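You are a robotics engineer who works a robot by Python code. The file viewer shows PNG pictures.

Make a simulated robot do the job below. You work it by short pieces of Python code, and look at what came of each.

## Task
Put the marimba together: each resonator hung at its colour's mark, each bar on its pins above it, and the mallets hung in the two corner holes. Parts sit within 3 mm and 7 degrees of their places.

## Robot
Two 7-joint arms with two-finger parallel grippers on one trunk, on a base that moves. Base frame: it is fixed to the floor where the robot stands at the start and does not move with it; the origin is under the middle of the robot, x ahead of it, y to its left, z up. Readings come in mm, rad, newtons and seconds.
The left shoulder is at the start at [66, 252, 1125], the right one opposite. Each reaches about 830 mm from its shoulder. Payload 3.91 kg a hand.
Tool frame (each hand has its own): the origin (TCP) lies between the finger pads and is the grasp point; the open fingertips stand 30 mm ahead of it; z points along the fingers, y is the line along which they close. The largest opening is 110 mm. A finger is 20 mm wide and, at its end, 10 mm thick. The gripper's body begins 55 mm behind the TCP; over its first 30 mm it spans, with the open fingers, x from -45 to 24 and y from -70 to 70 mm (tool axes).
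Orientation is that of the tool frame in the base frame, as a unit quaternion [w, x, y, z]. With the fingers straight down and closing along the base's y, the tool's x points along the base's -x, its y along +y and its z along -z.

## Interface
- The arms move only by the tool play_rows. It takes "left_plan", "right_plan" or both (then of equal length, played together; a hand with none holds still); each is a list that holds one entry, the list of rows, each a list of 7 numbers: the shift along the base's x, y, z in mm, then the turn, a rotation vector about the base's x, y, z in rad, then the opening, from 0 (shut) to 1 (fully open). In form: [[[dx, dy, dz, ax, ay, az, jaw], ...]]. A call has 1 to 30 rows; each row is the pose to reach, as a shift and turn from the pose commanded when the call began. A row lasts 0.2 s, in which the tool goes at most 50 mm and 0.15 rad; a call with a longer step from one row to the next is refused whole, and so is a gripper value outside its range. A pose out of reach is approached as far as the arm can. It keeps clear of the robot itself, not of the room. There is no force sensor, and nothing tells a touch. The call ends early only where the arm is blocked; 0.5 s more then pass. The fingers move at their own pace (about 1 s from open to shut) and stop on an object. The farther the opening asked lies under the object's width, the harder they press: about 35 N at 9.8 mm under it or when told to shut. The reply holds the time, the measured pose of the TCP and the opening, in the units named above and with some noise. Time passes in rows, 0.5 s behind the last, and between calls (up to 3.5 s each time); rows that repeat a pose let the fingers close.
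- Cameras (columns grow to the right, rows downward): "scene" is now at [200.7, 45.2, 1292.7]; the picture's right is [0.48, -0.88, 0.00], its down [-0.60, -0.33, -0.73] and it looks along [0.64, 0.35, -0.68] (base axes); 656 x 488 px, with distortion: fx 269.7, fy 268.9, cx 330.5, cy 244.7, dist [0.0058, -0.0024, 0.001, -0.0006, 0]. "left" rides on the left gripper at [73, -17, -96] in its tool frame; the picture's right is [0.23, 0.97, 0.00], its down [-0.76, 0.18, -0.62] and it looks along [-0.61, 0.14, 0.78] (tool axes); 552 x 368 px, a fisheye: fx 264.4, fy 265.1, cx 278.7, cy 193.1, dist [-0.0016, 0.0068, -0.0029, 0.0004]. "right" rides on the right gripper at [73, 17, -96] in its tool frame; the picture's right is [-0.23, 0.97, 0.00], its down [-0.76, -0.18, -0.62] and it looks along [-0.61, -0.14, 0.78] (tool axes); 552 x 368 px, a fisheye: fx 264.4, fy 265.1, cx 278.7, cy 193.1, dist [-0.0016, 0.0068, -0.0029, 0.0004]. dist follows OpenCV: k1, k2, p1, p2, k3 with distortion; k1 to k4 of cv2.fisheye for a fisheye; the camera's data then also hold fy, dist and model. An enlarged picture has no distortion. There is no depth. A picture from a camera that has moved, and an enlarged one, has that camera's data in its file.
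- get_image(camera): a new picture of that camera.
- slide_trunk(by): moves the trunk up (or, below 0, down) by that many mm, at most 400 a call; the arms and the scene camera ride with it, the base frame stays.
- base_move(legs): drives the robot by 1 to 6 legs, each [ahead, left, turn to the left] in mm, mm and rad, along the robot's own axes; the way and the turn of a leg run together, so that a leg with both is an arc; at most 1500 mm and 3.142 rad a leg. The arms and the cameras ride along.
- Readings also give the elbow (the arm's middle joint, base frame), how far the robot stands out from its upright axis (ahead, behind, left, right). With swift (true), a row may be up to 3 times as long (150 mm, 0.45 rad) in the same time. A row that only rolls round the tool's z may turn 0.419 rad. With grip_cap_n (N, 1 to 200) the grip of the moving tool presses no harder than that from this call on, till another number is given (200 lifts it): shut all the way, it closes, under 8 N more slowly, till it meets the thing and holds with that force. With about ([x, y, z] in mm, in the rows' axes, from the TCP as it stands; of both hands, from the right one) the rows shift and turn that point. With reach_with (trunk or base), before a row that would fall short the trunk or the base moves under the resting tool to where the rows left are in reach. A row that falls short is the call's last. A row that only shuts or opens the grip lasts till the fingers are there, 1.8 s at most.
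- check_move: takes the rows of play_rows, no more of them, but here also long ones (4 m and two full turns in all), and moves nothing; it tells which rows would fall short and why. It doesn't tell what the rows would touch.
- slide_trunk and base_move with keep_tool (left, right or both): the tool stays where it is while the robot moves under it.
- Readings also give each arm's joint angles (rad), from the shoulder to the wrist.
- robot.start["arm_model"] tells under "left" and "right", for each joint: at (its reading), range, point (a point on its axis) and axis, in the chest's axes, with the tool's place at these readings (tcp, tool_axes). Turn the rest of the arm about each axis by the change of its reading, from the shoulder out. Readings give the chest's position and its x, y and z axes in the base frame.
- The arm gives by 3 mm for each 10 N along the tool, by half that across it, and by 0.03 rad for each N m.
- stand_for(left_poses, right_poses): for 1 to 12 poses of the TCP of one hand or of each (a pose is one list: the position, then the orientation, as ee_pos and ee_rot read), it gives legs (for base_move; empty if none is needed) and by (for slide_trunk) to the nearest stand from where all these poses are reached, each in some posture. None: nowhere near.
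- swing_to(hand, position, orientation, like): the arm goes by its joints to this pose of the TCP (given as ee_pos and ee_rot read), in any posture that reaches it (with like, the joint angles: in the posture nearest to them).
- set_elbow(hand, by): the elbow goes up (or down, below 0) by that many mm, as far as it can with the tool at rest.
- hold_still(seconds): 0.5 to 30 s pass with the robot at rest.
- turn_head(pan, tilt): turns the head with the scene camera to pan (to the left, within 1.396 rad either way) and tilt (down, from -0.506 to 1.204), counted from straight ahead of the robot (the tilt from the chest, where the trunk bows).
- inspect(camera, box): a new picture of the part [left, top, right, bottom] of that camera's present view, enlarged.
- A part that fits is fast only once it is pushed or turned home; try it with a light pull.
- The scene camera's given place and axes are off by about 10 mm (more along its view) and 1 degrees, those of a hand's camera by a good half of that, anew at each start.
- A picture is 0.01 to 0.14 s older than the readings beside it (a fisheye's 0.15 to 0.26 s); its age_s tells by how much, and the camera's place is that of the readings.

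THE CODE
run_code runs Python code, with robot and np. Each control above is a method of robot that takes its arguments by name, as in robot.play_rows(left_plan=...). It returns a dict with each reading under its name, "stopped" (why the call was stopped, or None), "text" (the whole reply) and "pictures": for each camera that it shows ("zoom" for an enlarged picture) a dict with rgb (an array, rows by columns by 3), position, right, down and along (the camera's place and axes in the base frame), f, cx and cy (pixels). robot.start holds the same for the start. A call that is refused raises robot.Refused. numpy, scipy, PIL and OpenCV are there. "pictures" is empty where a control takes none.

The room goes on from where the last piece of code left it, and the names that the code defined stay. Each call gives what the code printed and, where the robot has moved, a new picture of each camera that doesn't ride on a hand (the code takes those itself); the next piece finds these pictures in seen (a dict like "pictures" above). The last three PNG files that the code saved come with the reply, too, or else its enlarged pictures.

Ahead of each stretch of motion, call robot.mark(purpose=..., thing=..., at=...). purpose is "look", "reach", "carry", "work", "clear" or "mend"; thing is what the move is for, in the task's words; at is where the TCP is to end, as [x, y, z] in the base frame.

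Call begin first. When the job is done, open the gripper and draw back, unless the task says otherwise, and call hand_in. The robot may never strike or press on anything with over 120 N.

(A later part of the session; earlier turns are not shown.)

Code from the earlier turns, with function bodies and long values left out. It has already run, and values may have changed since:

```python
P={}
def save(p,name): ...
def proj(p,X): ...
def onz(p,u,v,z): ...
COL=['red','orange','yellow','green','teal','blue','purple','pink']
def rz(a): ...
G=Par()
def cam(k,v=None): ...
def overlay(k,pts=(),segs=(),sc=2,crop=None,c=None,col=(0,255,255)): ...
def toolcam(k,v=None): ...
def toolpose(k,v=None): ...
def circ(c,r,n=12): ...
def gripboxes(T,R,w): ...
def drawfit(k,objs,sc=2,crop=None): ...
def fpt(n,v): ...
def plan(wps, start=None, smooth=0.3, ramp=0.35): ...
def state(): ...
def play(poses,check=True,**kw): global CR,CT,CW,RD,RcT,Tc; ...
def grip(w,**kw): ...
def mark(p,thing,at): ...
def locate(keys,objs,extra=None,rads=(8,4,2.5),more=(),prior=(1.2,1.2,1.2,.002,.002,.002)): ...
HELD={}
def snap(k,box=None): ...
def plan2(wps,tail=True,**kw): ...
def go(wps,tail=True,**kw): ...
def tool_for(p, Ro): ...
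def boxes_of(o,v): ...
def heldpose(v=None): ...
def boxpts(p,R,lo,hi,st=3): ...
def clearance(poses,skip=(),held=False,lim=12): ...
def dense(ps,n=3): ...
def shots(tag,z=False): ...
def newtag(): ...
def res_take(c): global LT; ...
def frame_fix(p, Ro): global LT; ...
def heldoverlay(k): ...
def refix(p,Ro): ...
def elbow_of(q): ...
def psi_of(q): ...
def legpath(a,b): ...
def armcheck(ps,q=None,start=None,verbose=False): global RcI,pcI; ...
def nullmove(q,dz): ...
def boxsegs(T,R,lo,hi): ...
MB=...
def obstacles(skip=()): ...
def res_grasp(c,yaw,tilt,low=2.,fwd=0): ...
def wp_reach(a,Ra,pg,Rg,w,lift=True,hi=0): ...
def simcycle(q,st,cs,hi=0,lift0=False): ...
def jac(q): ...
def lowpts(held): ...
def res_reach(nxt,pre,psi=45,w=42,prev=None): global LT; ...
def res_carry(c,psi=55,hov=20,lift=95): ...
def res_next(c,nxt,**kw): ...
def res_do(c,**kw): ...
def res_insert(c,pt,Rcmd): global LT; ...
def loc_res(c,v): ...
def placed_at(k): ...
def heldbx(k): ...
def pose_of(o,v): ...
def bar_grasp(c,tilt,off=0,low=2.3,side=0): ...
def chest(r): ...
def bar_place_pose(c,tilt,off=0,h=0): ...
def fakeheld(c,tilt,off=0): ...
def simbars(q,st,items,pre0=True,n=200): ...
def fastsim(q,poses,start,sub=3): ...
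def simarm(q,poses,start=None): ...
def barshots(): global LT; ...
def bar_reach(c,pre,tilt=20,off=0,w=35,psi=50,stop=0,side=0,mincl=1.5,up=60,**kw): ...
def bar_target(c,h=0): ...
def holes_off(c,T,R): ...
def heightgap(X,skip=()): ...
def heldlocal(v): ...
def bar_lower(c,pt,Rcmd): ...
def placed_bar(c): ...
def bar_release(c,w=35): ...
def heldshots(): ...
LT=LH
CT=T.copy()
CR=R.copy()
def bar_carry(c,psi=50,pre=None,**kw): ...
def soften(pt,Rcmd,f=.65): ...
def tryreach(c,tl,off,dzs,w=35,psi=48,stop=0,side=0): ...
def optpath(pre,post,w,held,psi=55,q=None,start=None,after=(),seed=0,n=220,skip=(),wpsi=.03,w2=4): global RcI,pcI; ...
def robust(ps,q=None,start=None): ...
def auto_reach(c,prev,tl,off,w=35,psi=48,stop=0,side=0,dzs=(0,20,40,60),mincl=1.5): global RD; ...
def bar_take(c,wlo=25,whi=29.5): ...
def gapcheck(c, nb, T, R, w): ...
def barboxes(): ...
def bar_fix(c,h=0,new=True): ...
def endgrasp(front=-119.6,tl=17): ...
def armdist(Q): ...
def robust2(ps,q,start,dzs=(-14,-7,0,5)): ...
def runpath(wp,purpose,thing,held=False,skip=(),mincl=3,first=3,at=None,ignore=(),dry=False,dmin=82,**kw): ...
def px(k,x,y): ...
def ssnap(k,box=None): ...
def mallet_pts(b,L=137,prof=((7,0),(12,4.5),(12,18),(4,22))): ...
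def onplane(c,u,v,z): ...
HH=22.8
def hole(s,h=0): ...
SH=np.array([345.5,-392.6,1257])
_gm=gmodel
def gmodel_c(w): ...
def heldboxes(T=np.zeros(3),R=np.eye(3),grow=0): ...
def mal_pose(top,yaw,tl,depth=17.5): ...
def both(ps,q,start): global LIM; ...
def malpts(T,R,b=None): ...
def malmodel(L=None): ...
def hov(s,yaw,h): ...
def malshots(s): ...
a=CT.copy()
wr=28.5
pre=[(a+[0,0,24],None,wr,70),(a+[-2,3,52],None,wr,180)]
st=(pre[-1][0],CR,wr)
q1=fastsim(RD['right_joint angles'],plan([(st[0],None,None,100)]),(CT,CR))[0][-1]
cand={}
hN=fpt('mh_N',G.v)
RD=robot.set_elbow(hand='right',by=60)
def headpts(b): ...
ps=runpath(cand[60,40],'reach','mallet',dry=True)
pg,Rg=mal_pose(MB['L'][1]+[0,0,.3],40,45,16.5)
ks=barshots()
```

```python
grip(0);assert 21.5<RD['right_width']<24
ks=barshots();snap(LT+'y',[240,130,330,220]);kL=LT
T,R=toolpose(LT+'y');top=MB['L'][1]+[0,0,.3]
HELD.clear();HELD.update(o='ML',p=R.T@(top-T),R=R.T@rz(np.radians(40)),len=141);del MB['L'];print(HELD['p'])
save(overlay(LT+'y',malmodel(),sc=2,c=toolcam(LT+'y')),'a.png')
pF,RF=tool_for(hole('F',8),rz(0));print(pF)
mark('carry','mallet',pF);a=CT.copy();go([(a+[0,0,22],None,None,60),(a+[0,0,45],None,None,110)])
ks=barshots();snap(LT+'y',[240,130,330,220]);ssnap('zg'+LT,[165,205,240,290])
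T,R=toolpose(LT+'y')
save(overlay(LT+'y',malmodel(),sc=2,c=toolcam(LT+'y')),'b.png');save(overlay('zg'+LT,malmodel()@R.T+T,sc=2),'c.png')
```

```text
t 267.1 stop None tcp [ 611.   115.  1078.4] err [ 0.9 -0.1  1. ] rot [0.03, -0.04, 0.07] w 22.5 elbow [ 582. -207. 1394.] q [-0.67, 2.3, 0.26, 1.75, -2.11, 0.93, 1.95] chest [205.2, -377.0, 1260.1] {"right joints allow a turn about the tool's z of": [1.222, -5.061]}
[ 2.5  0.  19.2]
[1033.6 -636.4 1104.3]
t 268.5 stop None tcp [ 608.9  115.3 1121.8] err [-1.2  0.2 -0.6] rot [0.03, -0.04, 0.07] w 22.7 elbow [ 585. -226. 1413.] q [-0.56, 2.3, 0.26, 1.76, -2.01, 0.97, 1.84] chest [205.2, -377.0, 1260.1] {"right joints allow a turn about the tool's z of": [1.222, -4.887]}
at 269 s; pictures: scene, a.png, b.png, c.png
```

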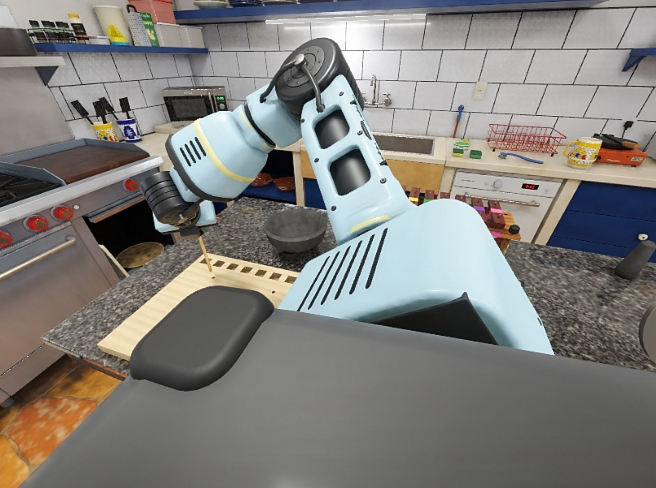

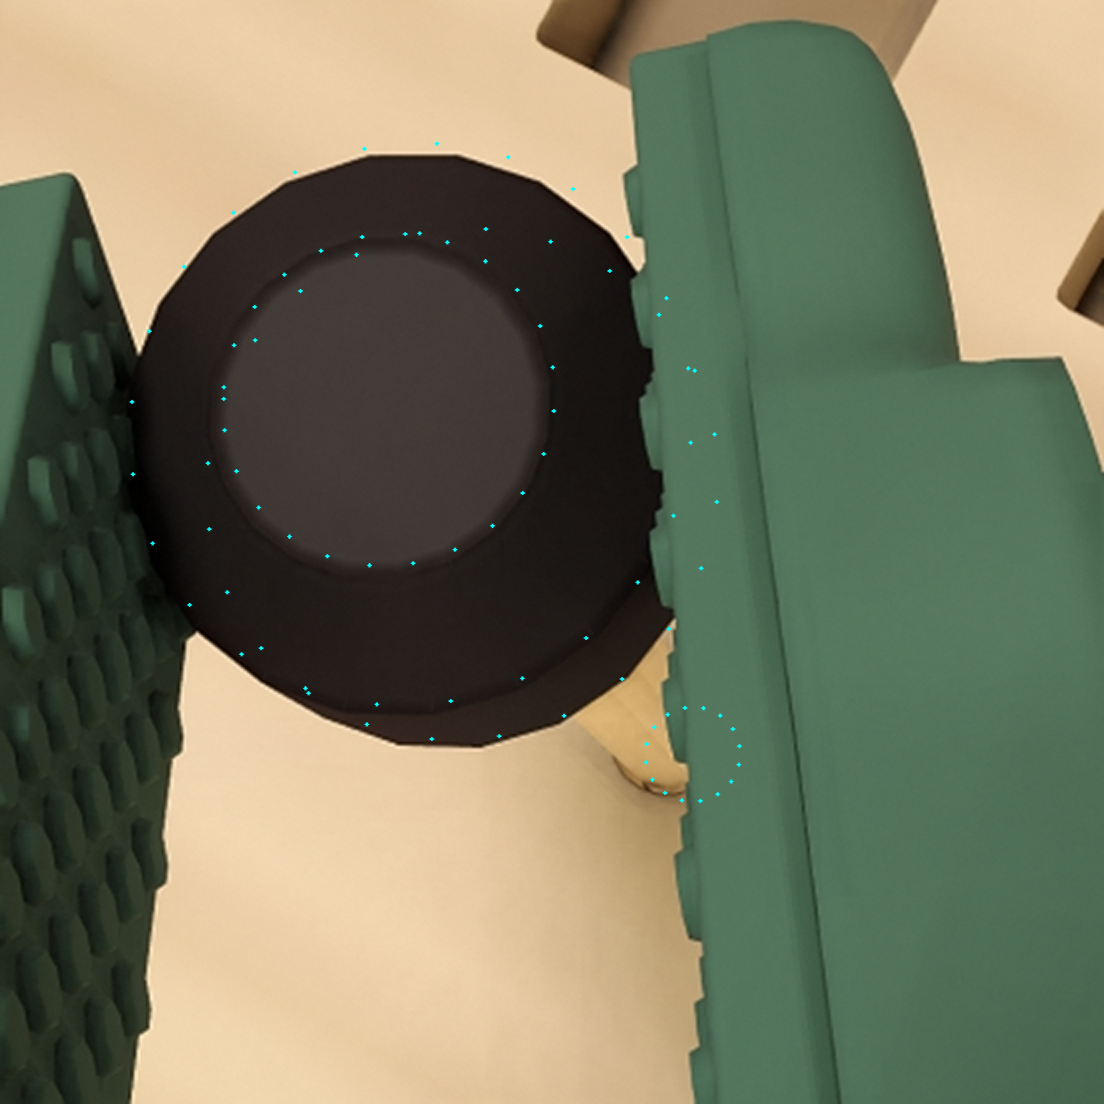

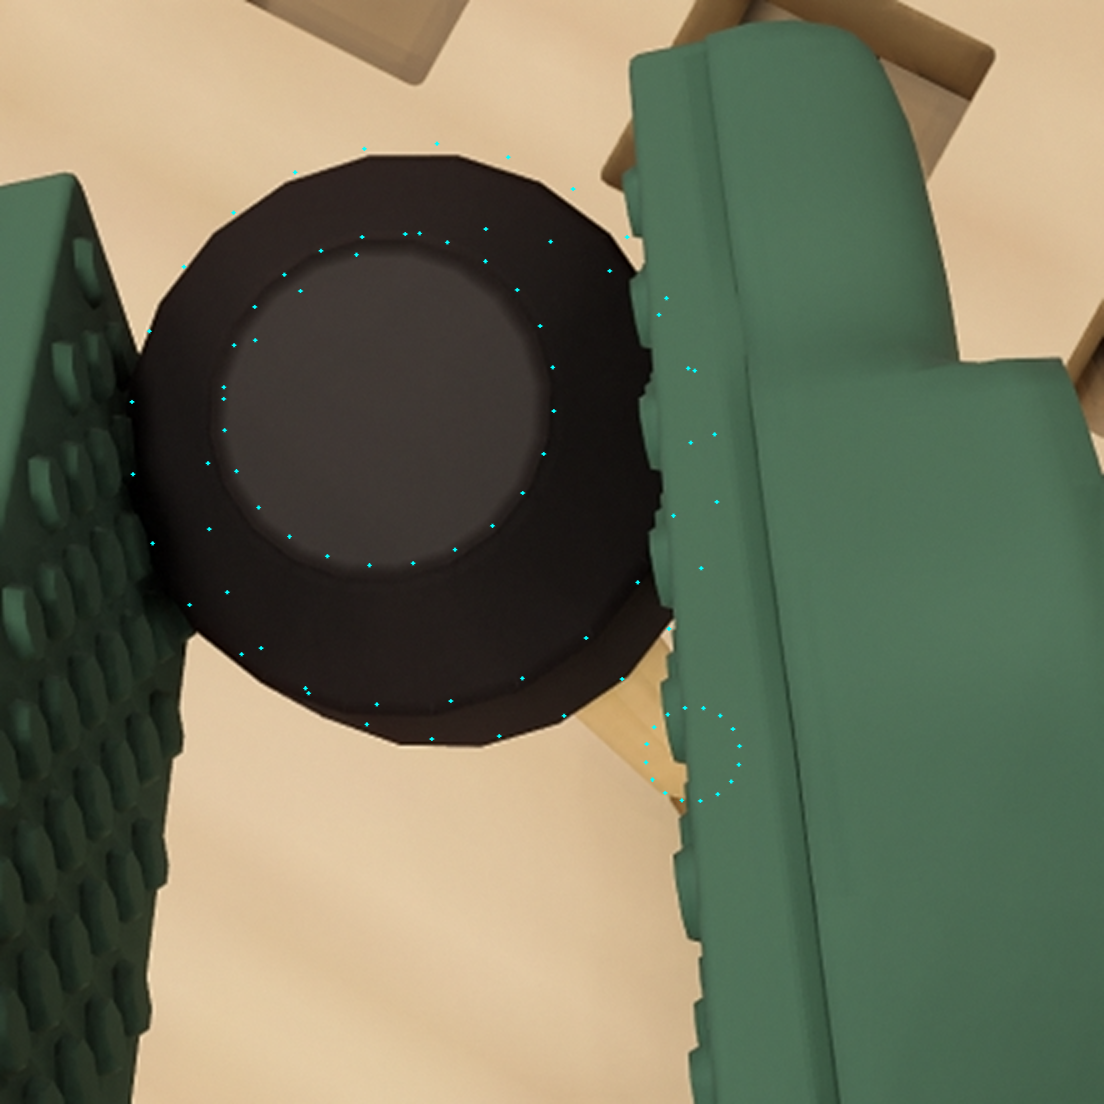

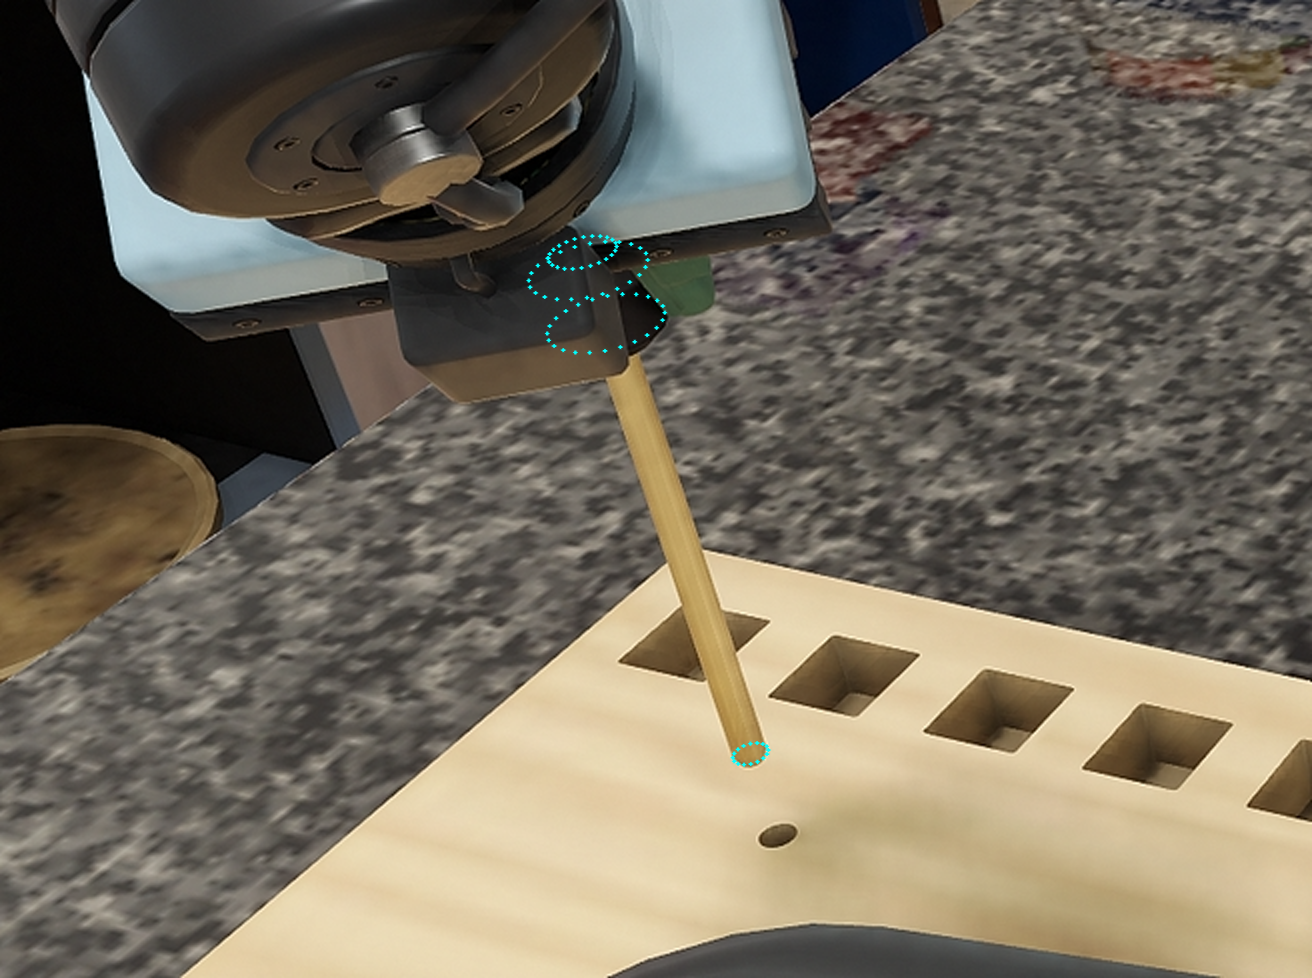

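```python
T0,R0_=toolpose(kL+'y');top=onz(cam(kL+'y'),382/2-.25,410/2-.25,1065.6);sk=onz(cam(kL+'y'),666/2-.25,737/2-.25,944);print(top,sk)
HELD['p']=R0_.T@(top-T0);print(HELD['p']);kL2=LT
pF,RF=tool_for(hole('F',8),rz(0))
ph,Rh=hov('F',0,5);a=CT.copy()
post=[(ph+[-25,40,58],Rh,None,235),(ph+[-6,8,36],Rh,None,150),(ph+[0,0,14],Rh,None,80),(ph,Rh,None,45)]
pre=[(a+[4,-4,30],None,None,200)]
cand={}
for seed in(0,1):
    wp=optpath(pre,post,None,True,psi=45,wpsi=.01,after=[(ph-[0,0,115],None,None,100)],seed=seed,w2=2)
    ps=runpath(wp,'carry','mallet',held=True,dry=True);cand[seed]=wp
    Q=armcheck(ps)[0];print(armdist(Q));print(clearance(dense(ps),held=True,lim=45));both(ps,np.array(RD['right_joint angles']),(CT,CR))
    for p_,q_ in zip(ps,Q): print(p_[0].round(),q_.round(2).tolist(),round(psi_of(q_)),round(np.linalg.norm(p_[0]-190*p_[1][:,2]-SH)))
```

```text
[ 621.3  124.9 1065.6] [621.1 125.  944. ]
[ 2.2 -0.3 18.9]
  via [-36.  78.  19.  39.  98. -74.  58.  50.] cost 6.9
26 rows {}
  arm: to fruit 163 to parts 272 psi 47 -> 88 q end [1.49, 2.4, -1.39, 0.8, -1.48, 0.91, 0.01] margin 0.05 j 2 max step 0.19
  if the elbow began 5 mm off: [(88, 2.08, 0.21, 0.91), (88, 2.18, 0.18, 0.91)]
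  arm: to fruit 163 to parts 272 psi 47 -> 88 q end [1.49, 2.4, -1.39, 0.8, -1.48, 0.91, 0.01] margin 0.05 j 2 max step 0.19
[181, 181, 181, 181, 181, 181, 181, 181, 181, 181, 181, 181, 181, 181, 181, 181, 180, 178, 176, 174, 170, 167, 164, 163, 163, 163]
{'pins/held': (14.7, 60), 'Bred/held': (15.3, 35), 'Bpink/held': (15.5, 63), 'rails/held': (18.0, 66), 'Borange/held': (19.1, 36), 'Byellow/held': (28.5, 40), 'Bpurple/held': (33.3, 57), 'grey/held': (36.2, 16), 'Bgreen/held': (37.7, 43), 'Bblue/held': (38.5, 53), 'Rpink/held': (40.2, 64), 'Bteal/held': (43.1, 50)}
  LIM 0.052  (dz,psi,q2min,step,q6min,fruit) [(-10, 88, 2.04, 0.22, 0.91, 163), (0, 88, 2.13, 0.19, 0.91, 163), (5, 88, 2.18, 0.18, 0.91, 163)]
  LIM 0.025  (dz,psi,q2min,step,q6min,fruit) [(-10, 88, 2.04, 0.22, 0.91, 163), (0, 85, 2.13, 0.19, 0.89, 164), (5, 84, 2.18, 0.18, 0.88, 165)]
  LIM 0.0  (dz,psi,q2min,step,q6min,fruit) [(-10, 88, 2.04, 0.22, 0.91, 163), (0, 85, 2.13, 0.19, 0.89, 164), (5, 84, 2.18, 0.18, 0.88, 165)]
[ 612.  113. 1135.] [-0.52, 2.29, 0.25, 1.77, -1.98, 0.98, 1.81] 47 450
[ 625.   93. 1159.] [-0.41, 2.26, 0.21, 1.81, -1.95, 1.04, 1.78] 49 441
[ 647.   56. 1174.] [-0.26, 2.2, 0.12, 1.88, -1.95, 1.13, 1.79] 52 425
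[ 670.   18. 1188.] [-0.09, 2.15, 0.0, 1.93, -1.94, 1.21, 1.79] 56 412
[ 693.  -19. 1202.] [0.09, 2.13, -0.14, 1.97, -1.92, 1.28, 1.79] 58 402
[ 717.  -57. 1215.] [0.28, 2.15, -0.31, 2.0, -1.9, 1.3, 1.77] 59 395
[ 742.  -94. 1223.] [0.46, 2.2, -0.49, 2.02, -1.89, 1.26, 1.72] 59 389
[ 768. -132. 1231.] [0.59, 2.27, -0.65, 2.03, -1.87, 1.19, 1.66] 58 387
[ 794. -170. 1239.] [0.69, 2.34, -0.79, 2.02, -1.85, 1.13, 1.58] 57 390
[ 819. -207. 1246.] [0.77, 2.4, -0.9, 1.99, -1.82, 1.07, 1.49] 58 398
[ 845. -245. 1254.] [0.84, 2.45, -0.99, 1.94, -1.79, 1.02, 1.39] 58 410
[ 871. -282. 1262.] [0.89, 2.49, -1.06, 1.88, -1.76, 0.98, 1.28] 59 427
[ 897. -320. 1270.] [0.94, 2.51, -1.12, 1.79, -1.72, 0.96, 1.16] 61 447
[ 922. -357. 1278.] [1.01, 2.51, -1.17, 1.69, -1.69, 0.97, 1.03] 65 470
[ 948. -395. 1286.] [1.05, 2.51, -1.2, 1.57, -1.65, 0.96, 0.9] 67 496
[ 971. -433. 1292.] [1.09, 2.5, -1.23, 1.44, -1.6, 0.96, 0.77] 69 521
[ 984. -477. 1290.] [1.15, 2.51, -1.27, 1.35, -1.57, 0.94, 0.64] 72 538
[ 994. -522. 1285.] [1.24, 2.51, -1.3, 1.25, -1.56, 0.96, 0.49] 77 554
[1003. -567. 1281.] [1.31, 2.51, -1.31, 1.13, -1.52, 0.96, 0.33] 81 573
[1014. -603. 1272.] [1.36, 2.48, -1.32, 0.99, -1.49, 0.97, 0.18] 84 593
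[1025. -624. 1258.] [1.4, 2.43, -1.33, 0.86, -1.47, 0.96, 0.07] 87 607
[1031. -633. 1243.] [1.44, 2.4, -1.35, 0.8, -1.47, 0.95, 0.02] 88 614
[1034. -636. 1231.] [1.46, 2.4, -1.37, 0.79, -1.47, 0.93, 0.0] 88 615
[1034. -637. 1222.] [1.48, 2.4, -1.39, 0.8, -1.48, 0.92, 0.01] 88 614
[1034. -637. 1220.] [1.49, 2.4, -1.39, 0.8, -1.48, 0.92, 0.01] 88 613
[1034. -637. 1219.] [1.49, 2.4, -1.39, 0.8, -1.48, 0.91, 0.01] 88 613
  via [ 110. -117.   74.  172.  107.  -86.   44.  293.] cost 6.87
26 rows {}
  arm: to fruit 164 to parts 272 psi 47 -> 85 q end [1.46, 2.4, -1.42, 0.8, -1.44, 0.9, 0.01] margin 0.05 j 2 max step 0.21
  if the elbow began 5 mm off: [(86, 2.05, 0.23, 0.9), (85, 2.15, 0.19, 0.88)]
  arm: to fruit 164 to parts 272 psi 47 -> 85 q end [1.46, 2.4, -1.42, 0.8, -1.44, 0.9, 0.01] margin 0.05 j 2 max step 0.21
[181, 181, 181, 181, 181, 181, 181, 181, 181, 181, 181, 181, 181, 181, 181, 181, 180, 179, 177, 174, 171, 168, 166, 165, 164, 164]
{'pins/held': (14.6, 60), 'Bpink/held': (15.5, 63), 'rails/held': (18.0, 66), 'Bred/held': (22.3, 34), 'grey/held': (24.0, 16), 'Borange/held': (25.1, 37), 'Byellow/held': (27.7, 40), 'Bgreen/held': (30.1, 44), 'Bpurple/held': (31.2, 56), 'Bblue/held': (31.9, 53), 'Bteal/held': (32.3, 48), 'Rpink/held': (40.2, 64)}
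  LIM 0.052  (dz,psi,q2min,step,q6min,fruit) [(-10, 87, 2.0, 0.25, 0.91, 163), (0, 85, 2.11, 0.21, 0.9, 164), (5, 85, 2.15, 0.19, 0.88, 164)]
  LIM 0.025  (dz,psi,q2min,step,q6min,fruit) [(-10, 87, 2.0, 0.25, 0.91, 163), (0, 85, 2.11, 0.21, 0.89, 164), (5, 84, 2.15, 0.19, 0.88, 165)]
  LIM 0.0  (dz,psi,q2min,step,q6min,fruit) [(-10, 87, 2.0, 0.25, 0.91, 163), (0, 85, 2.11, 0.21, 0.89, 164), (5, 84, 2.15, 0.19, 0.88, 165)]
[ 612.  113. 1135.] [-0.52, 2.29, 0.25, 1.77, -1.98, 0.98, 1.81] 47 450
[ 626.   93. 1158.] [-0.4, 2.25, 0.2, 1.81, -1.96, 1.03, 1.76] 49 441
[ 651.   57. 1170.] [-0.25, 2.18, 0.1, 1.88, -1.97, 1.1, 1.76] 53 425
[ 676.   20. 1182.] [-0.06, 2.12, -0.03, 1.93, -1.97, 1.17, 1.73] 57 411
[ 701.  -17. 1194.] [0.15, 2.11, -0.2, 1.97, -1.96, 1.21, 1.71] 59 402
[ 727.  -53. 1206.] [0.33, 2.14, -0.38, 2.0, -1.94, 1.21, 1.69] 59 396
[ 752.  -90. 1219.] [0.46, 2.2, -0.53, 2.0, -1.9, 1.19, 1.67] 58 394
[ 777. -127. 1231.] [0.56, 2.27, -0.65, 1.99, -1.86, 1.16, 1.64] 57 397
[ 802. -164. 1243.] [0.64, 2.33, -0.75, 1.97, -1.82, 1.14, 1.59] 56 403
[ 827. -200. 1255.] [0.69, 2.38, -0.83, 1.93, -1.79, 1.13, 1.54] 56 414
[ 852. -237. 1266.] [0.74, 2.42, -0.91, 1.87, -1.76, 1.11, 1.47] 56 427
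[ 877. -276. 1270.] [0.81, 2.46, -1.0, 1.82, -1.74, 1.06, 1.37] 57 439
[ 902. -315. 1272.] [0.88, 2.49, -1.09, 1.76, -1.72, 1.01, 1.25] 59 454
[ 926. -354. 1275.] [0.95, 2.5, -1.17, 1.67, -1.69, 0.96, 1.11] 61 473
[ 951. -393. 1277.] [1.01, 2.5, -1.23, 1.57, -1.65, 0.93, 0.96] 64 495
[ 974. -433. 1279.] [1.07, 2.49, -1.27, 1.44, -1.6, 0.91, 0.8] 66 520
[ 989. -475. 1279.] [1.14, 2.5, -1.31, 1.34, -1.55, 0.9, 0.64] 70 539
[ 997. -521. 1279.] [1.21, 2.51, -1.34, 1.25, -1.51, 0.91, 0.49] 73 555
[1004. -566. 1278.] [1.28, 2.51, -1.34, 1.13, -1.48, 0.93, 0.33] 78 574
[1014. -603. 1272.] [1.33, 2.48, -1.35, 0.99, -1.44, 0.94, 0.17] 82 593
[1025. -624. 1258.] [1.38, 2.43, -1.36, 0.86, -1.43, 0.94, 0.06] 84 608
[1031. -633. 1243.] [1.41, 2.41, -1.38, 0.8, -1.42, 0.93, 0.01] 85 614
[1034. -636. 1231.] [1.44, 2.4, -1.4, 0.79, -1.43, 0.92, 0.0] 86 615
[1034. -637. 1222.] [1.46, 2.4, -1.42, 0.8, -1.44, 0.9, 0.01] 85 614
[1034. -637. 1220.] [1.46, 2.4, -1.42, 0.8, -1.44, 0.9, 0.01] 85 613
[1034. -637. 1219.] [1.46, 2.4, -1.42, 0.8, -1.44, 0.9, 0.01] 85 613
at 269 s; pictures: none, as the robot has not moved
```

```python
runpath(cand[1],'carry','mallet',held=True,mincl=3,at=pF)
def malshots(s):
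    ks=barshots();snap(LT+'y',[240,130,330,220]);p,Ro=heldpose();snap(LT+'f')
    u=proj(toolcam(LT+'f'),p+Ro@[0,0,-HELD['len']])[0].round().astype(int);snap(LT+'z',[int(u[0]-23),int(u[1]-23),int(u[0]+23),int(u[1]+23)])
    T,R=locate(ks,['F'],extra=heldboxes(CT,CR,1.5)+barboxes()+[(b,np.eye(3),[-14,-14,-25],[14,14,2]) for a_,b in MB.values()])
    tip=T+R@(p+Ro@[0,0,-HELD['len']]);print('  tip vs hole',tip-fpt('mh_'+s,G.v),'lean deg',np.degrees((R@Ro)[:2,2]).round(2).tolist())
    X=np.vstack([circ([0,0,-HELD['len']+3],4,16)[0]@Ro.T+p]);Hc=(circ(fpt('mh_'+s,G.v),4.8,24)[0]-T)@R
    im=overlay(LT+'z',X,sc=2,c=toolcam(LT+'z'));im2=overlay(LT+'z',Hc,sc=2,c=toolcam(LT+'z'),col=(255,0,0));base=overlay(LT+'z',sc=2,c=toolcam(LT+'z'));m=(im2!=base).any(2);im[m]=im2[m]
    save(drawfit(LT+'w',['F']),'a.png');save(overlay(LT+'y',malmodel(),sc=2,c=toolcam(LT+'y')),'b.png');save(im,'c.png');return T,R,tip
T,R,tip=malshots('F')
```

```text
26 rows {}
  arm: to fruit 164 to parts 272 psi 47 -> 85 q end [1.46, 2.4, -1.42, 0.8, -1.44, 0.9, 0.01] margin 0.05 j 2 max step 0.21
  if the elbow began 5 mm off: [(86, 2.05, 0.23, 0.9), (85, 2.15, 0.19, 0.88)]
t 273.9 stop None tcp [1035.3 -636.3 1220.5] err [1.3 0.4 1. ] rot [0.13, 0.14, 0.16] w 22.7 elbow [ 597. -606. 1306.] q [1.52, 2.39, -1.36, 0.77, -1.51, 0.94, -0.01] chest [204.0, -374.8, 1259.2] {"right joints allow a turn about the tool's z of": [2.967, -2.967]}
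  joints vs forecast 0.07 psi 92
  seen 15 med 0.25 tool [1033.5 -637.4 1219.8] vs cmd [-0.5 -0.7  0.3] [0.12, 0.16, 0.18] g [ 0.7  0.3 -0.5] [-0.02, 0.02, -0.02]
  tip vs hole [-1.  -0.3  5.3] lean deg [0.16, -0.12]
at 274 s; pictures: scene, a.png, b.png, c.png
```

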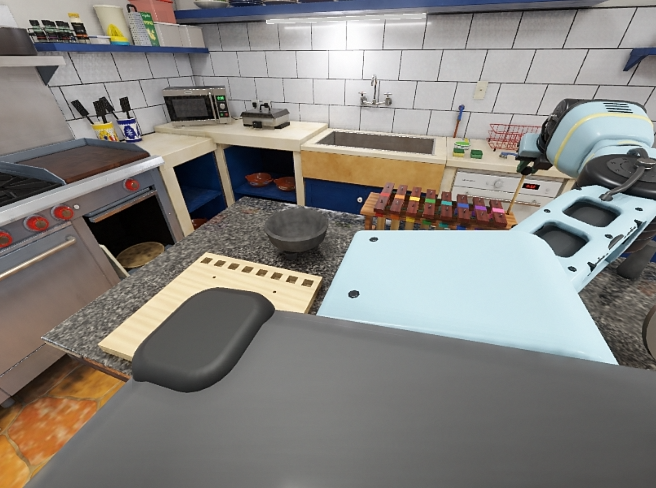

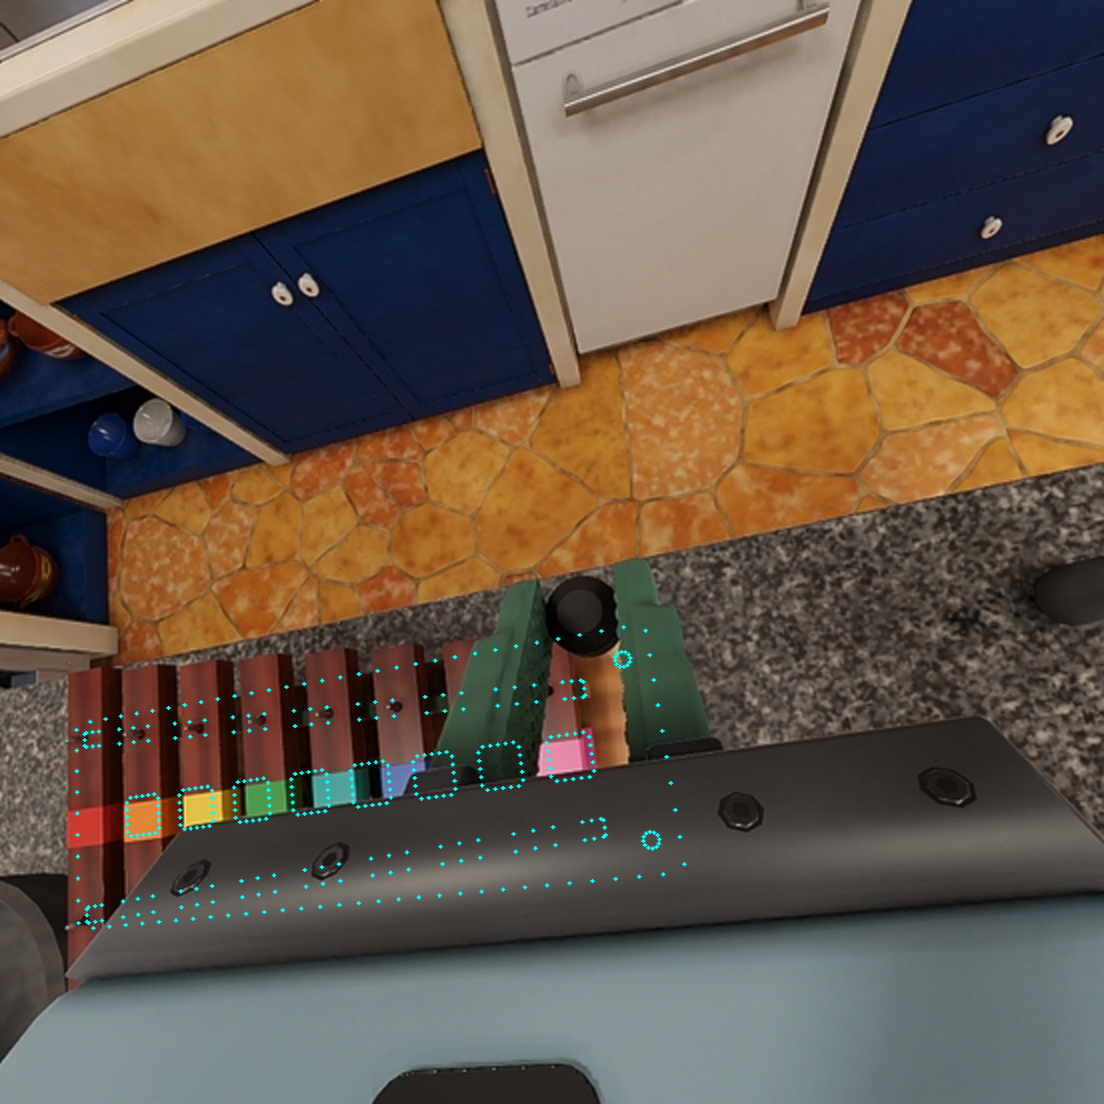

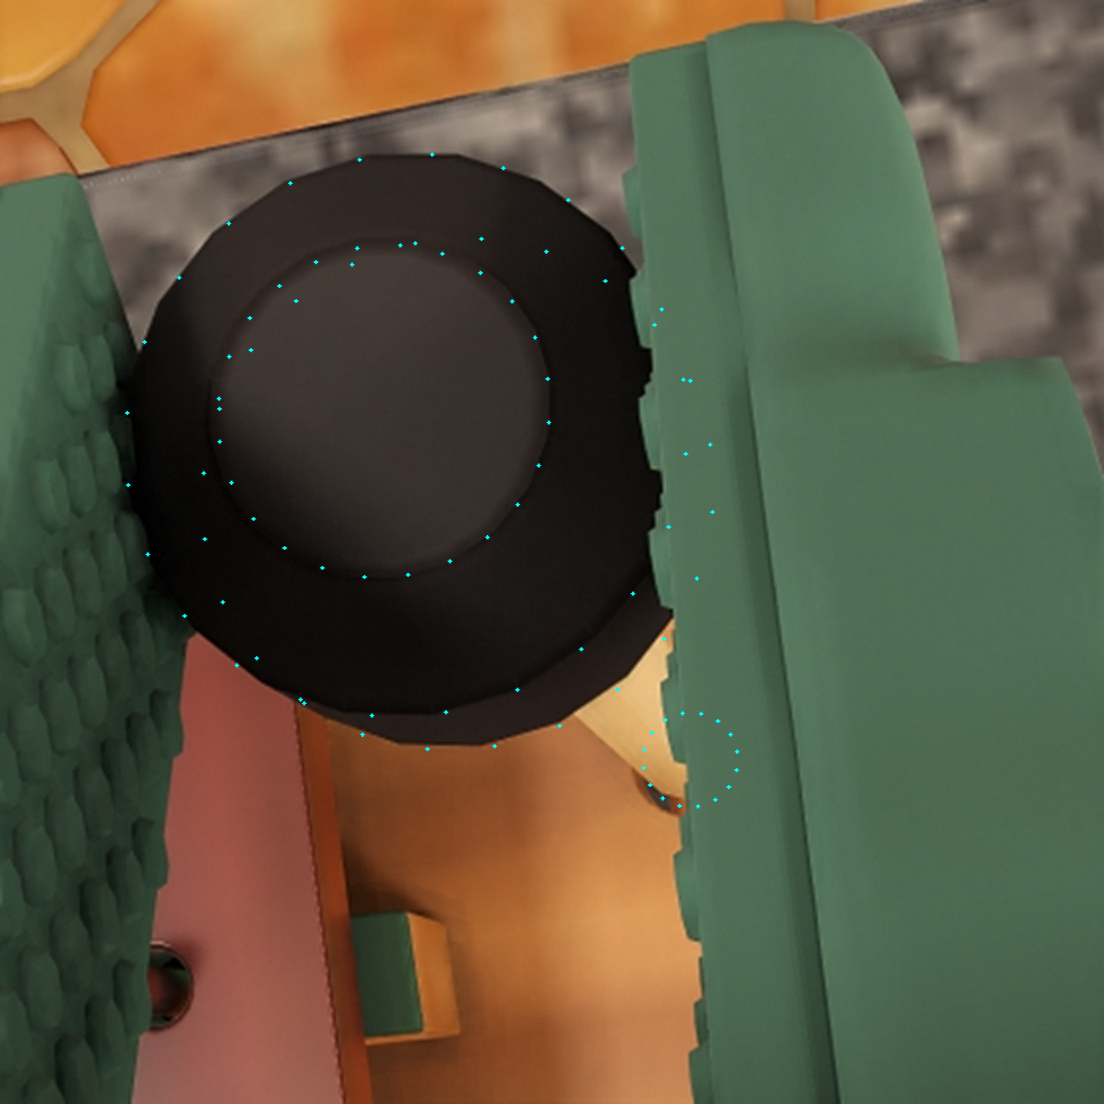

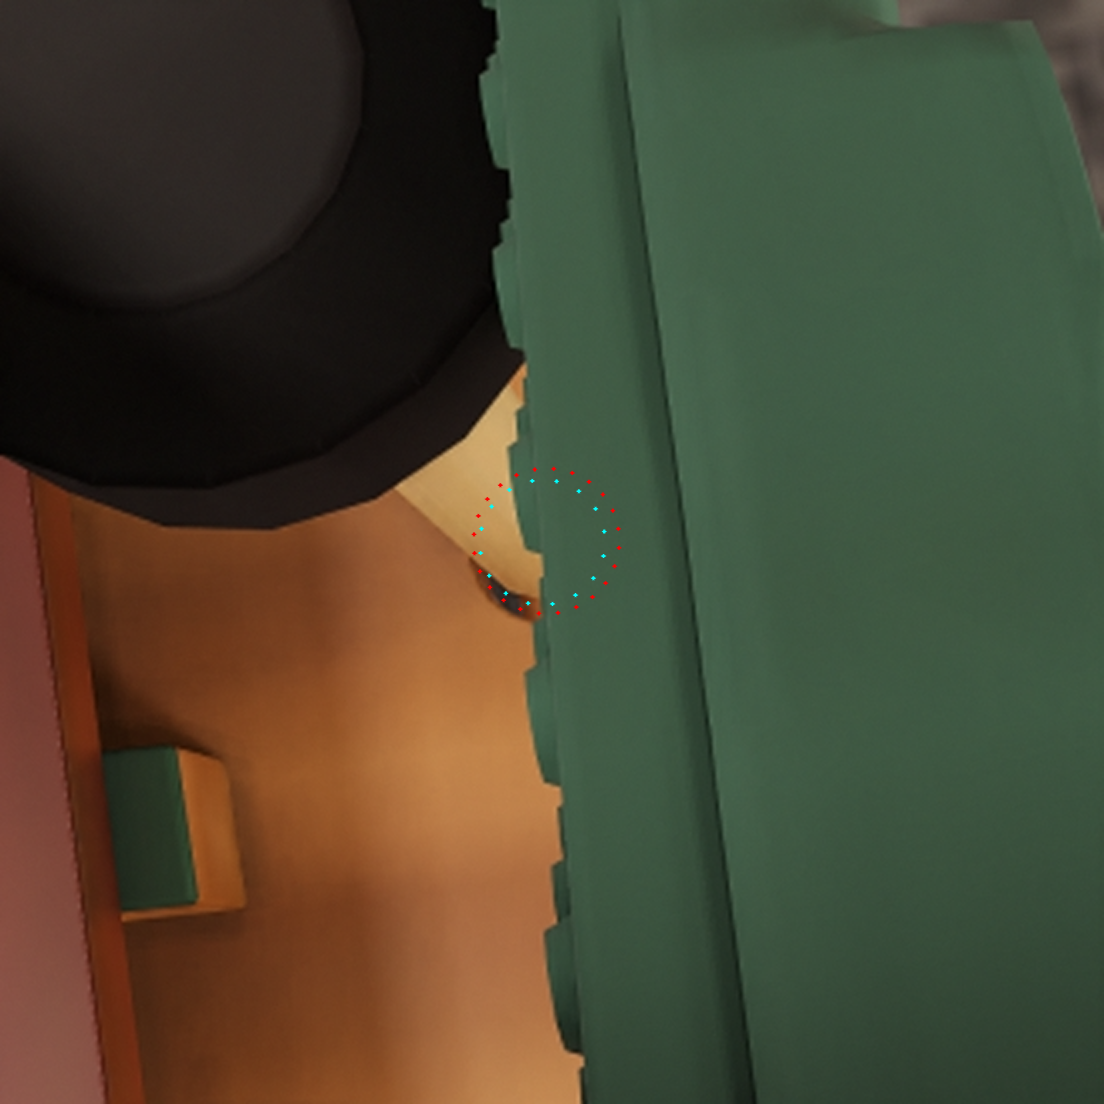

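```python
snap(LT+'r',[200,150,320,270]);ssnap('zg'+LT,[480,165,545,235])
X=np.vstack([boxpts(*b) for b in boxes_of('F',G.v)]+[fpt(f'pin_{c}_{s}',G.v)[None] for c in COL for s in 'FN'])
X=X[(X[:,2]>G.v['F'][2]+19.5)]
save(overlay(LT+'r',X,sc=2),'a.png');save(overlay('zg'+LT,malmodel()@R.T+T,sc=2),'b.png')
tg=pF+[.3,0,0];ps=plan2([(tg,None,None,100)]);Q=armcheck(ps)[0];print(armdist(Q),elbow_of(Q[-1]))
gmodel=gmodel_c;print(tg,clearance([(tg,CR,28.5)],lim=10));gmodel=_gm
```

```text
arm: to fruit 131 to parts 159 psi 91 -> 90 q end [1.75, 2.41, -1.61, 0.86, -1.62, 0.76, 0.05] margin 0.15 j 2 max step 0.04
[160, 158, 155, 150, 145, 139, 133, 131, 131] [ 591.9 -617.1 1247. ]
[1034.4 -636.7 1104.3] {'Bpink/fin': (1.3, 0), 'rails/tip2': (1.7, 0), 'Bpink/tip2': (2.0, 0), 'Bpink/tip': (3.6, 0), 'rails/tip': (7.1, 0)}
at 274 s; pictures: a.png, b.png
```

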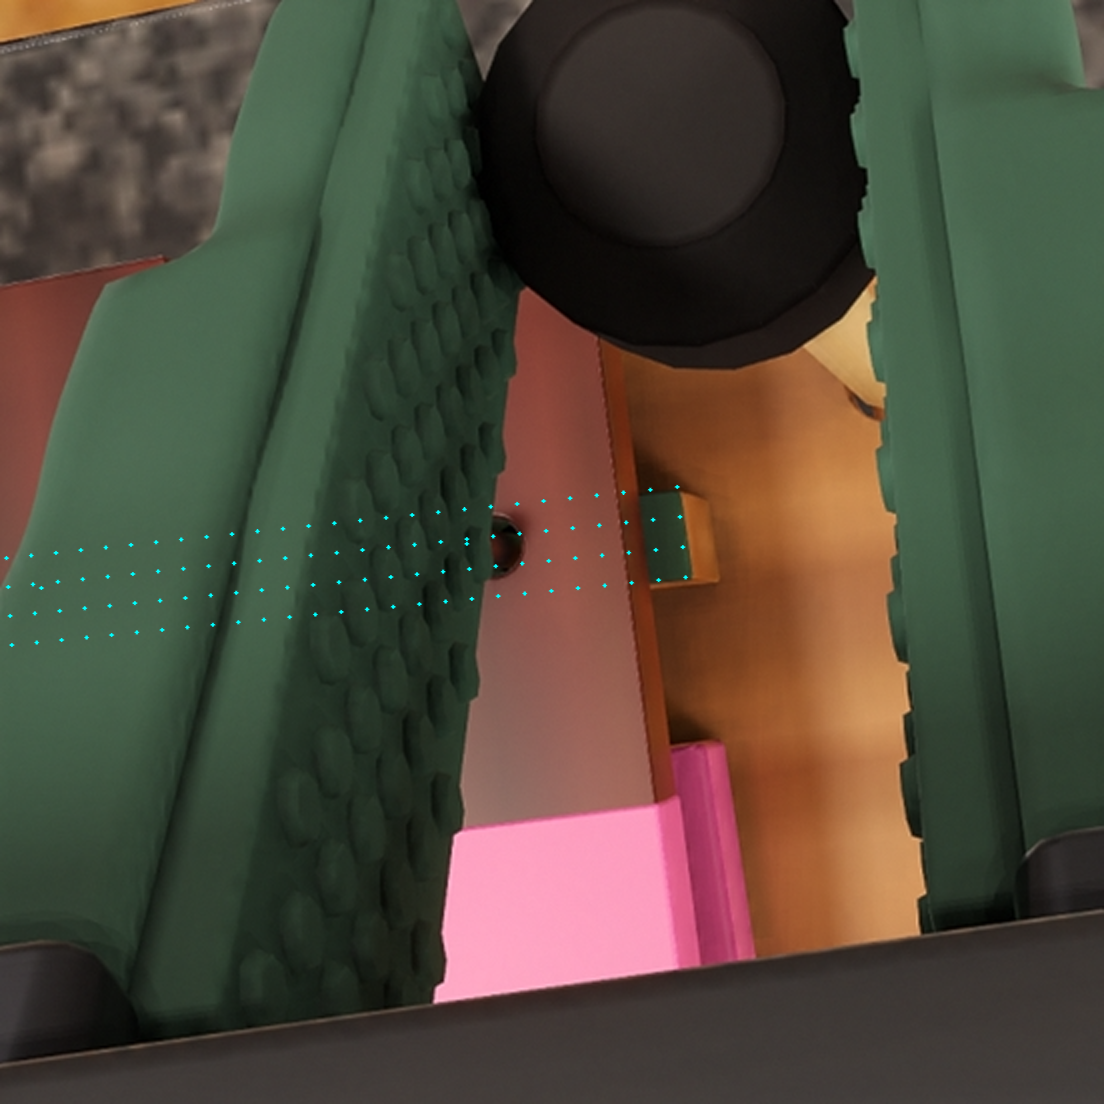

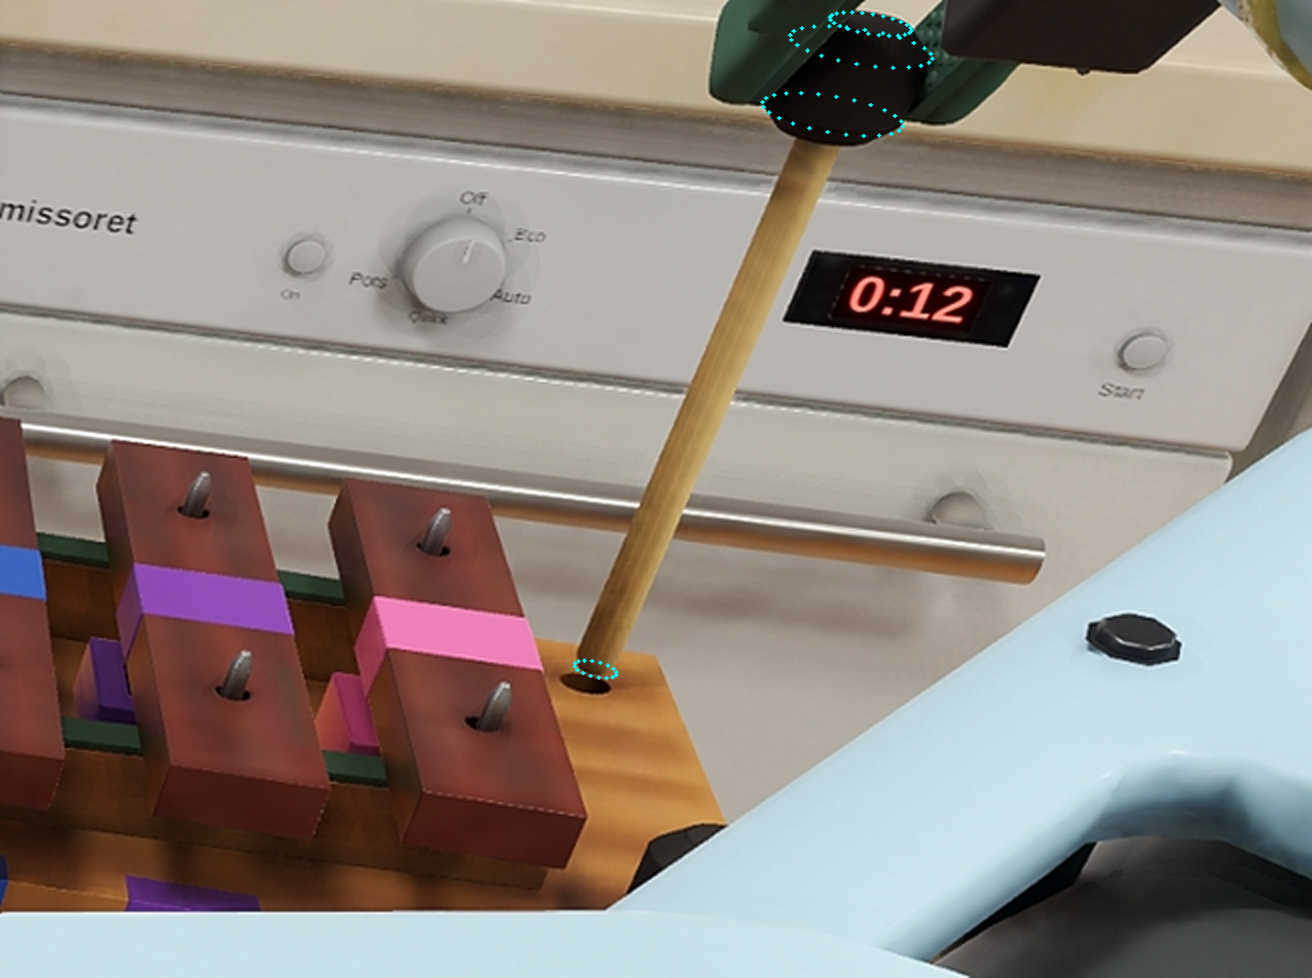

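```python
a=CT.copy();dxy=np.array([.1,.3,0])
go([(a+dxy+[0,0,-4],None,None,22),(a+dxy+[0,0,-12],None,None,25),(a+dxy+[0,0,-25],None,None,45)])
ks=barshots();snap(LT+'y',[240,130,330,220]);ssnap('zg'+LT,[480,165,545,235]);T,R=toolpose(LT+'y')
save(overlay(LT+'y',malmodel(),sc=2,c=toolcam(LT+'y')),'a.png');save(overlay('zg'+LT,malmodel()@R.T+T,sc=2),'b.png')
```

```text
t 275.4 stop None tcp [1035.6 -635.5 1195.5] err [1.4 0.9 1. ] rot [0.03, 0.15, 0.11] w 22.7 elbow [ 591. -612. 1295.] q [1.57, 2.4, -1.42, 0.81, -1.53, 0.9, 0.01] chest [204.1, -374.8, 1259.2] {"right joints allow a turn about the tool's z of": [2.967, -2.967]}
at 275 s; pictures: scene, a.png, b.png
```

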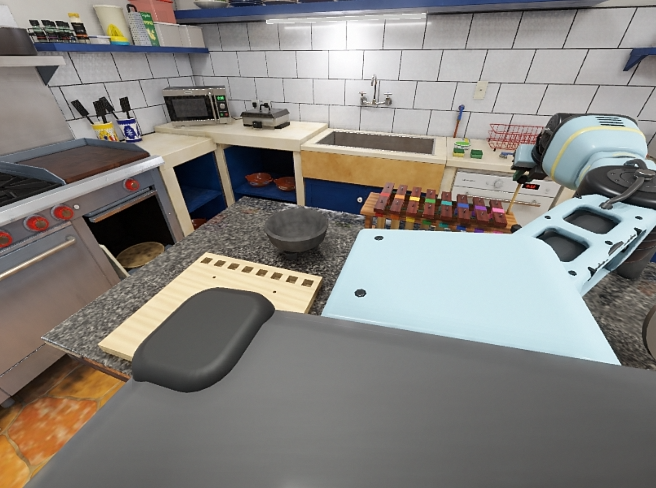

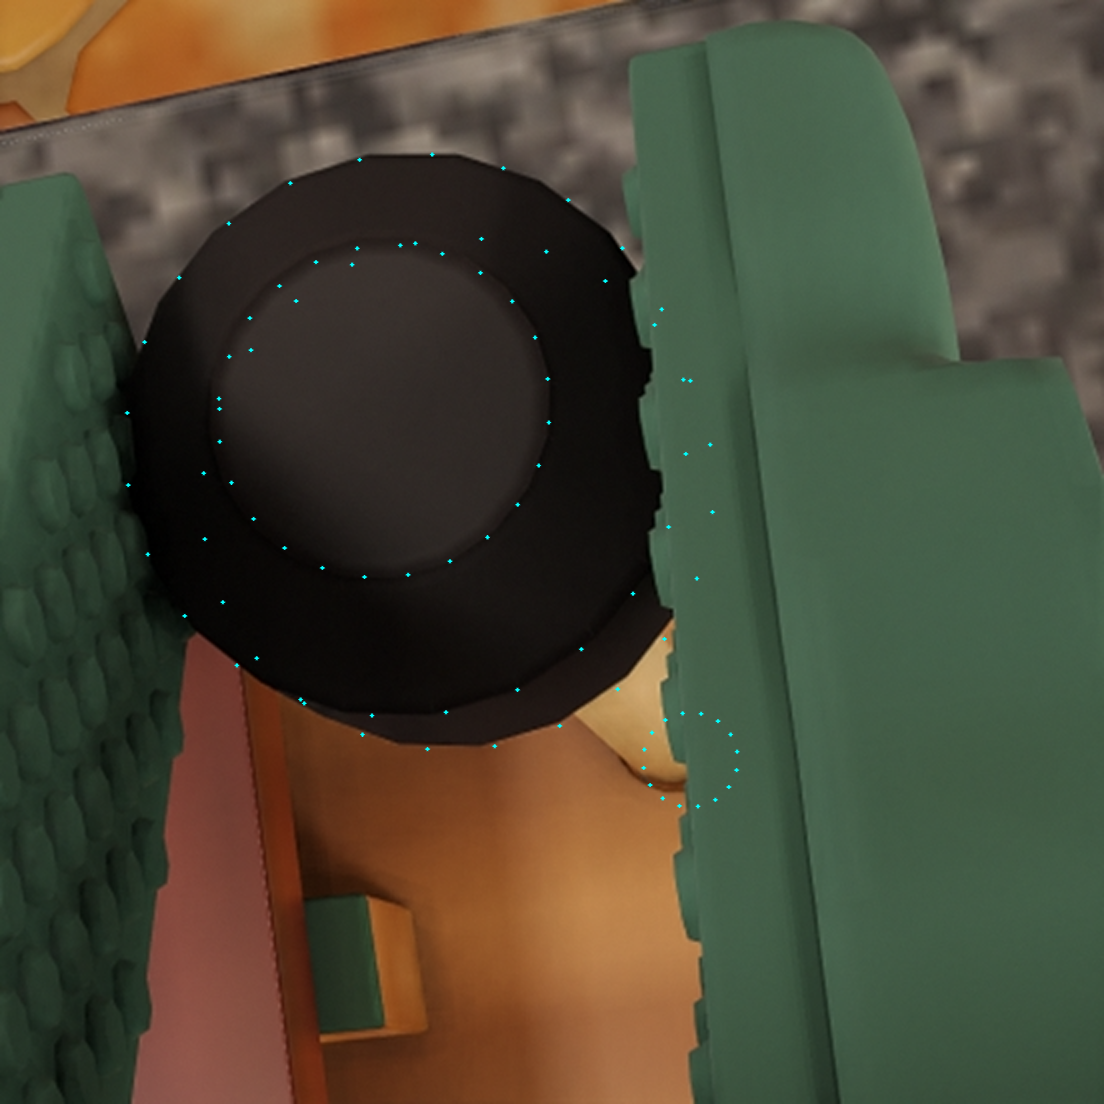

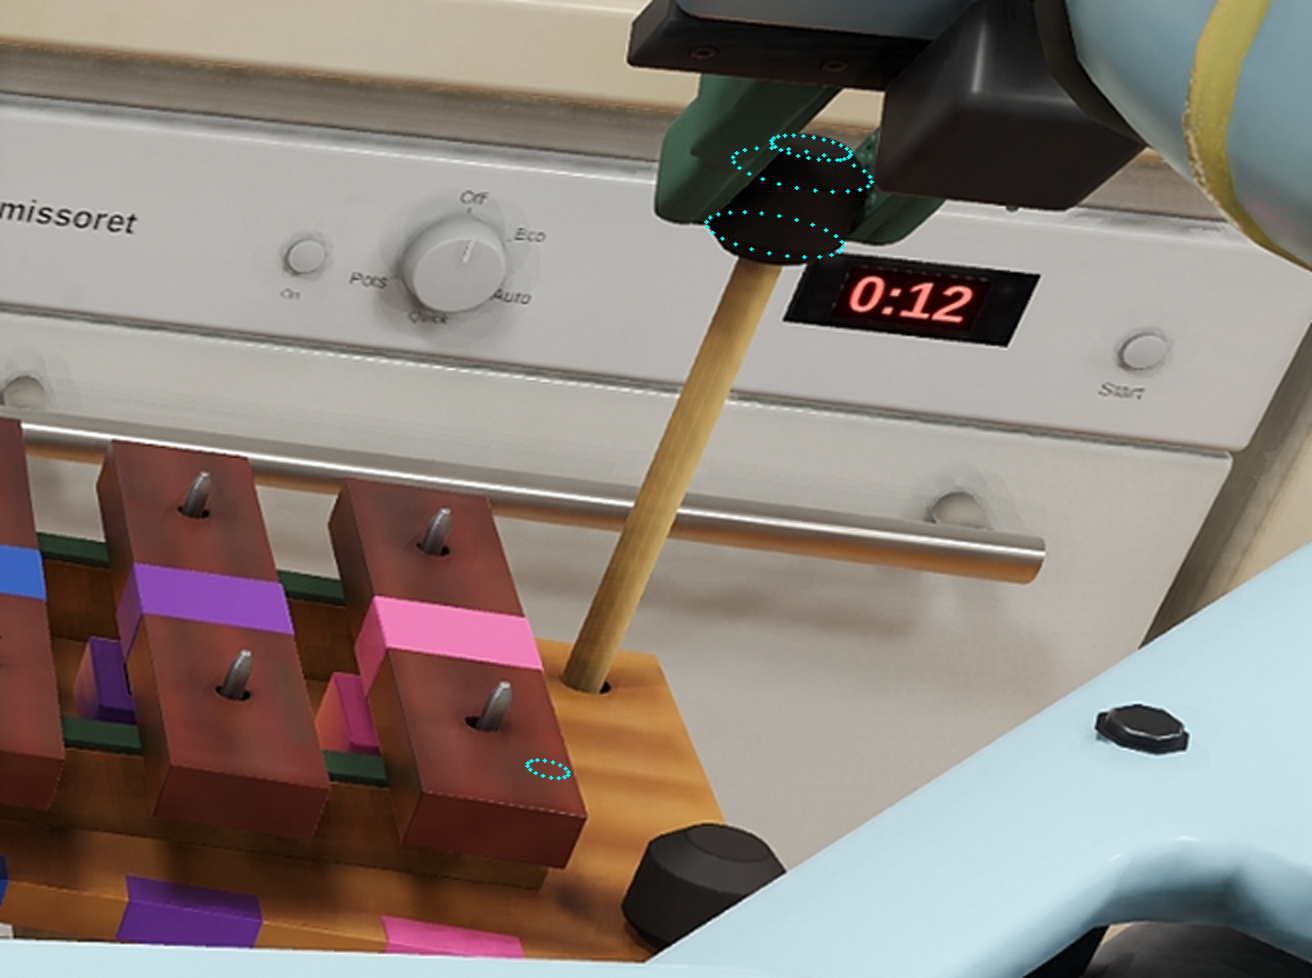

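```python
tg=np.array([1034.2,-637.0,pF[2]-.8])
wp=[(tg+[0,0,22],None,None,110),(tg+[0,0,7],None,None,55),(tg,None,None,30)]
ps=plan2(wp);armcheck(ps);print(len(ps),clearance([(p_,R_,24) for p_,R_,_ in dense(ps)],lim=8),clearance([(tg,CR,28)],lim=8))
play(ps)
ks=barshots();snap(LT+'y',[205,120,345,260]);ssnap('zg'+LT,[475,185,535,240]);T,R=toolpose(LT+'y');print('top vs seat',T+R@HELD['p']-hole('F'))
save(overlay(LT+'y',malmodel(),sc=2,c=toolcam(LT+'y')),'a.png');save(overlay('zg'+LT,sc=2),'b.png')
```

```text
arm: to fruit 131 to parts 158 psi 90 -> 90 q end [1.75, 2.41, -1.61, 0.86, -1.61, 0.76, 0.05] margin 0.15 j 2 max step 0.04
9 {'rails/tip2': (1.1, 26), 'Bpink/fin': (1.9, 26), 'Bpink/tip2': (4.5, 17), 'Bpink/tip': (6.2, 26), 'rails/tip': (7.1, 25)} {'Bpink/fin': (0.8, 0), 'rails/tip2': (1.1, 0), 'Bpink/tip2': (2.5, 0), 'Bpink/tip': (4.2, 0), 'rails/tip': (6.9, 0)}
t 277.3 stop None tcp [1034.  -637.4 1103.8] err [-0.2 -0.4  0.3] rot [0.13, 0.14, 0.16] w 22.7 elbow [ 592. -616. 1245.] q [1.76, 2.41, -1.59, 0.85, -1.63, 0.77, 0.03] chest [204.3, -375.1, 1259.5] {"right joints allow a turn about the tool's z of": [2.967, -2.967]}
top vs seat [ 0.1 -0.2  7.2]
at 277 s; pictures: scene, a.png, b.png
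```

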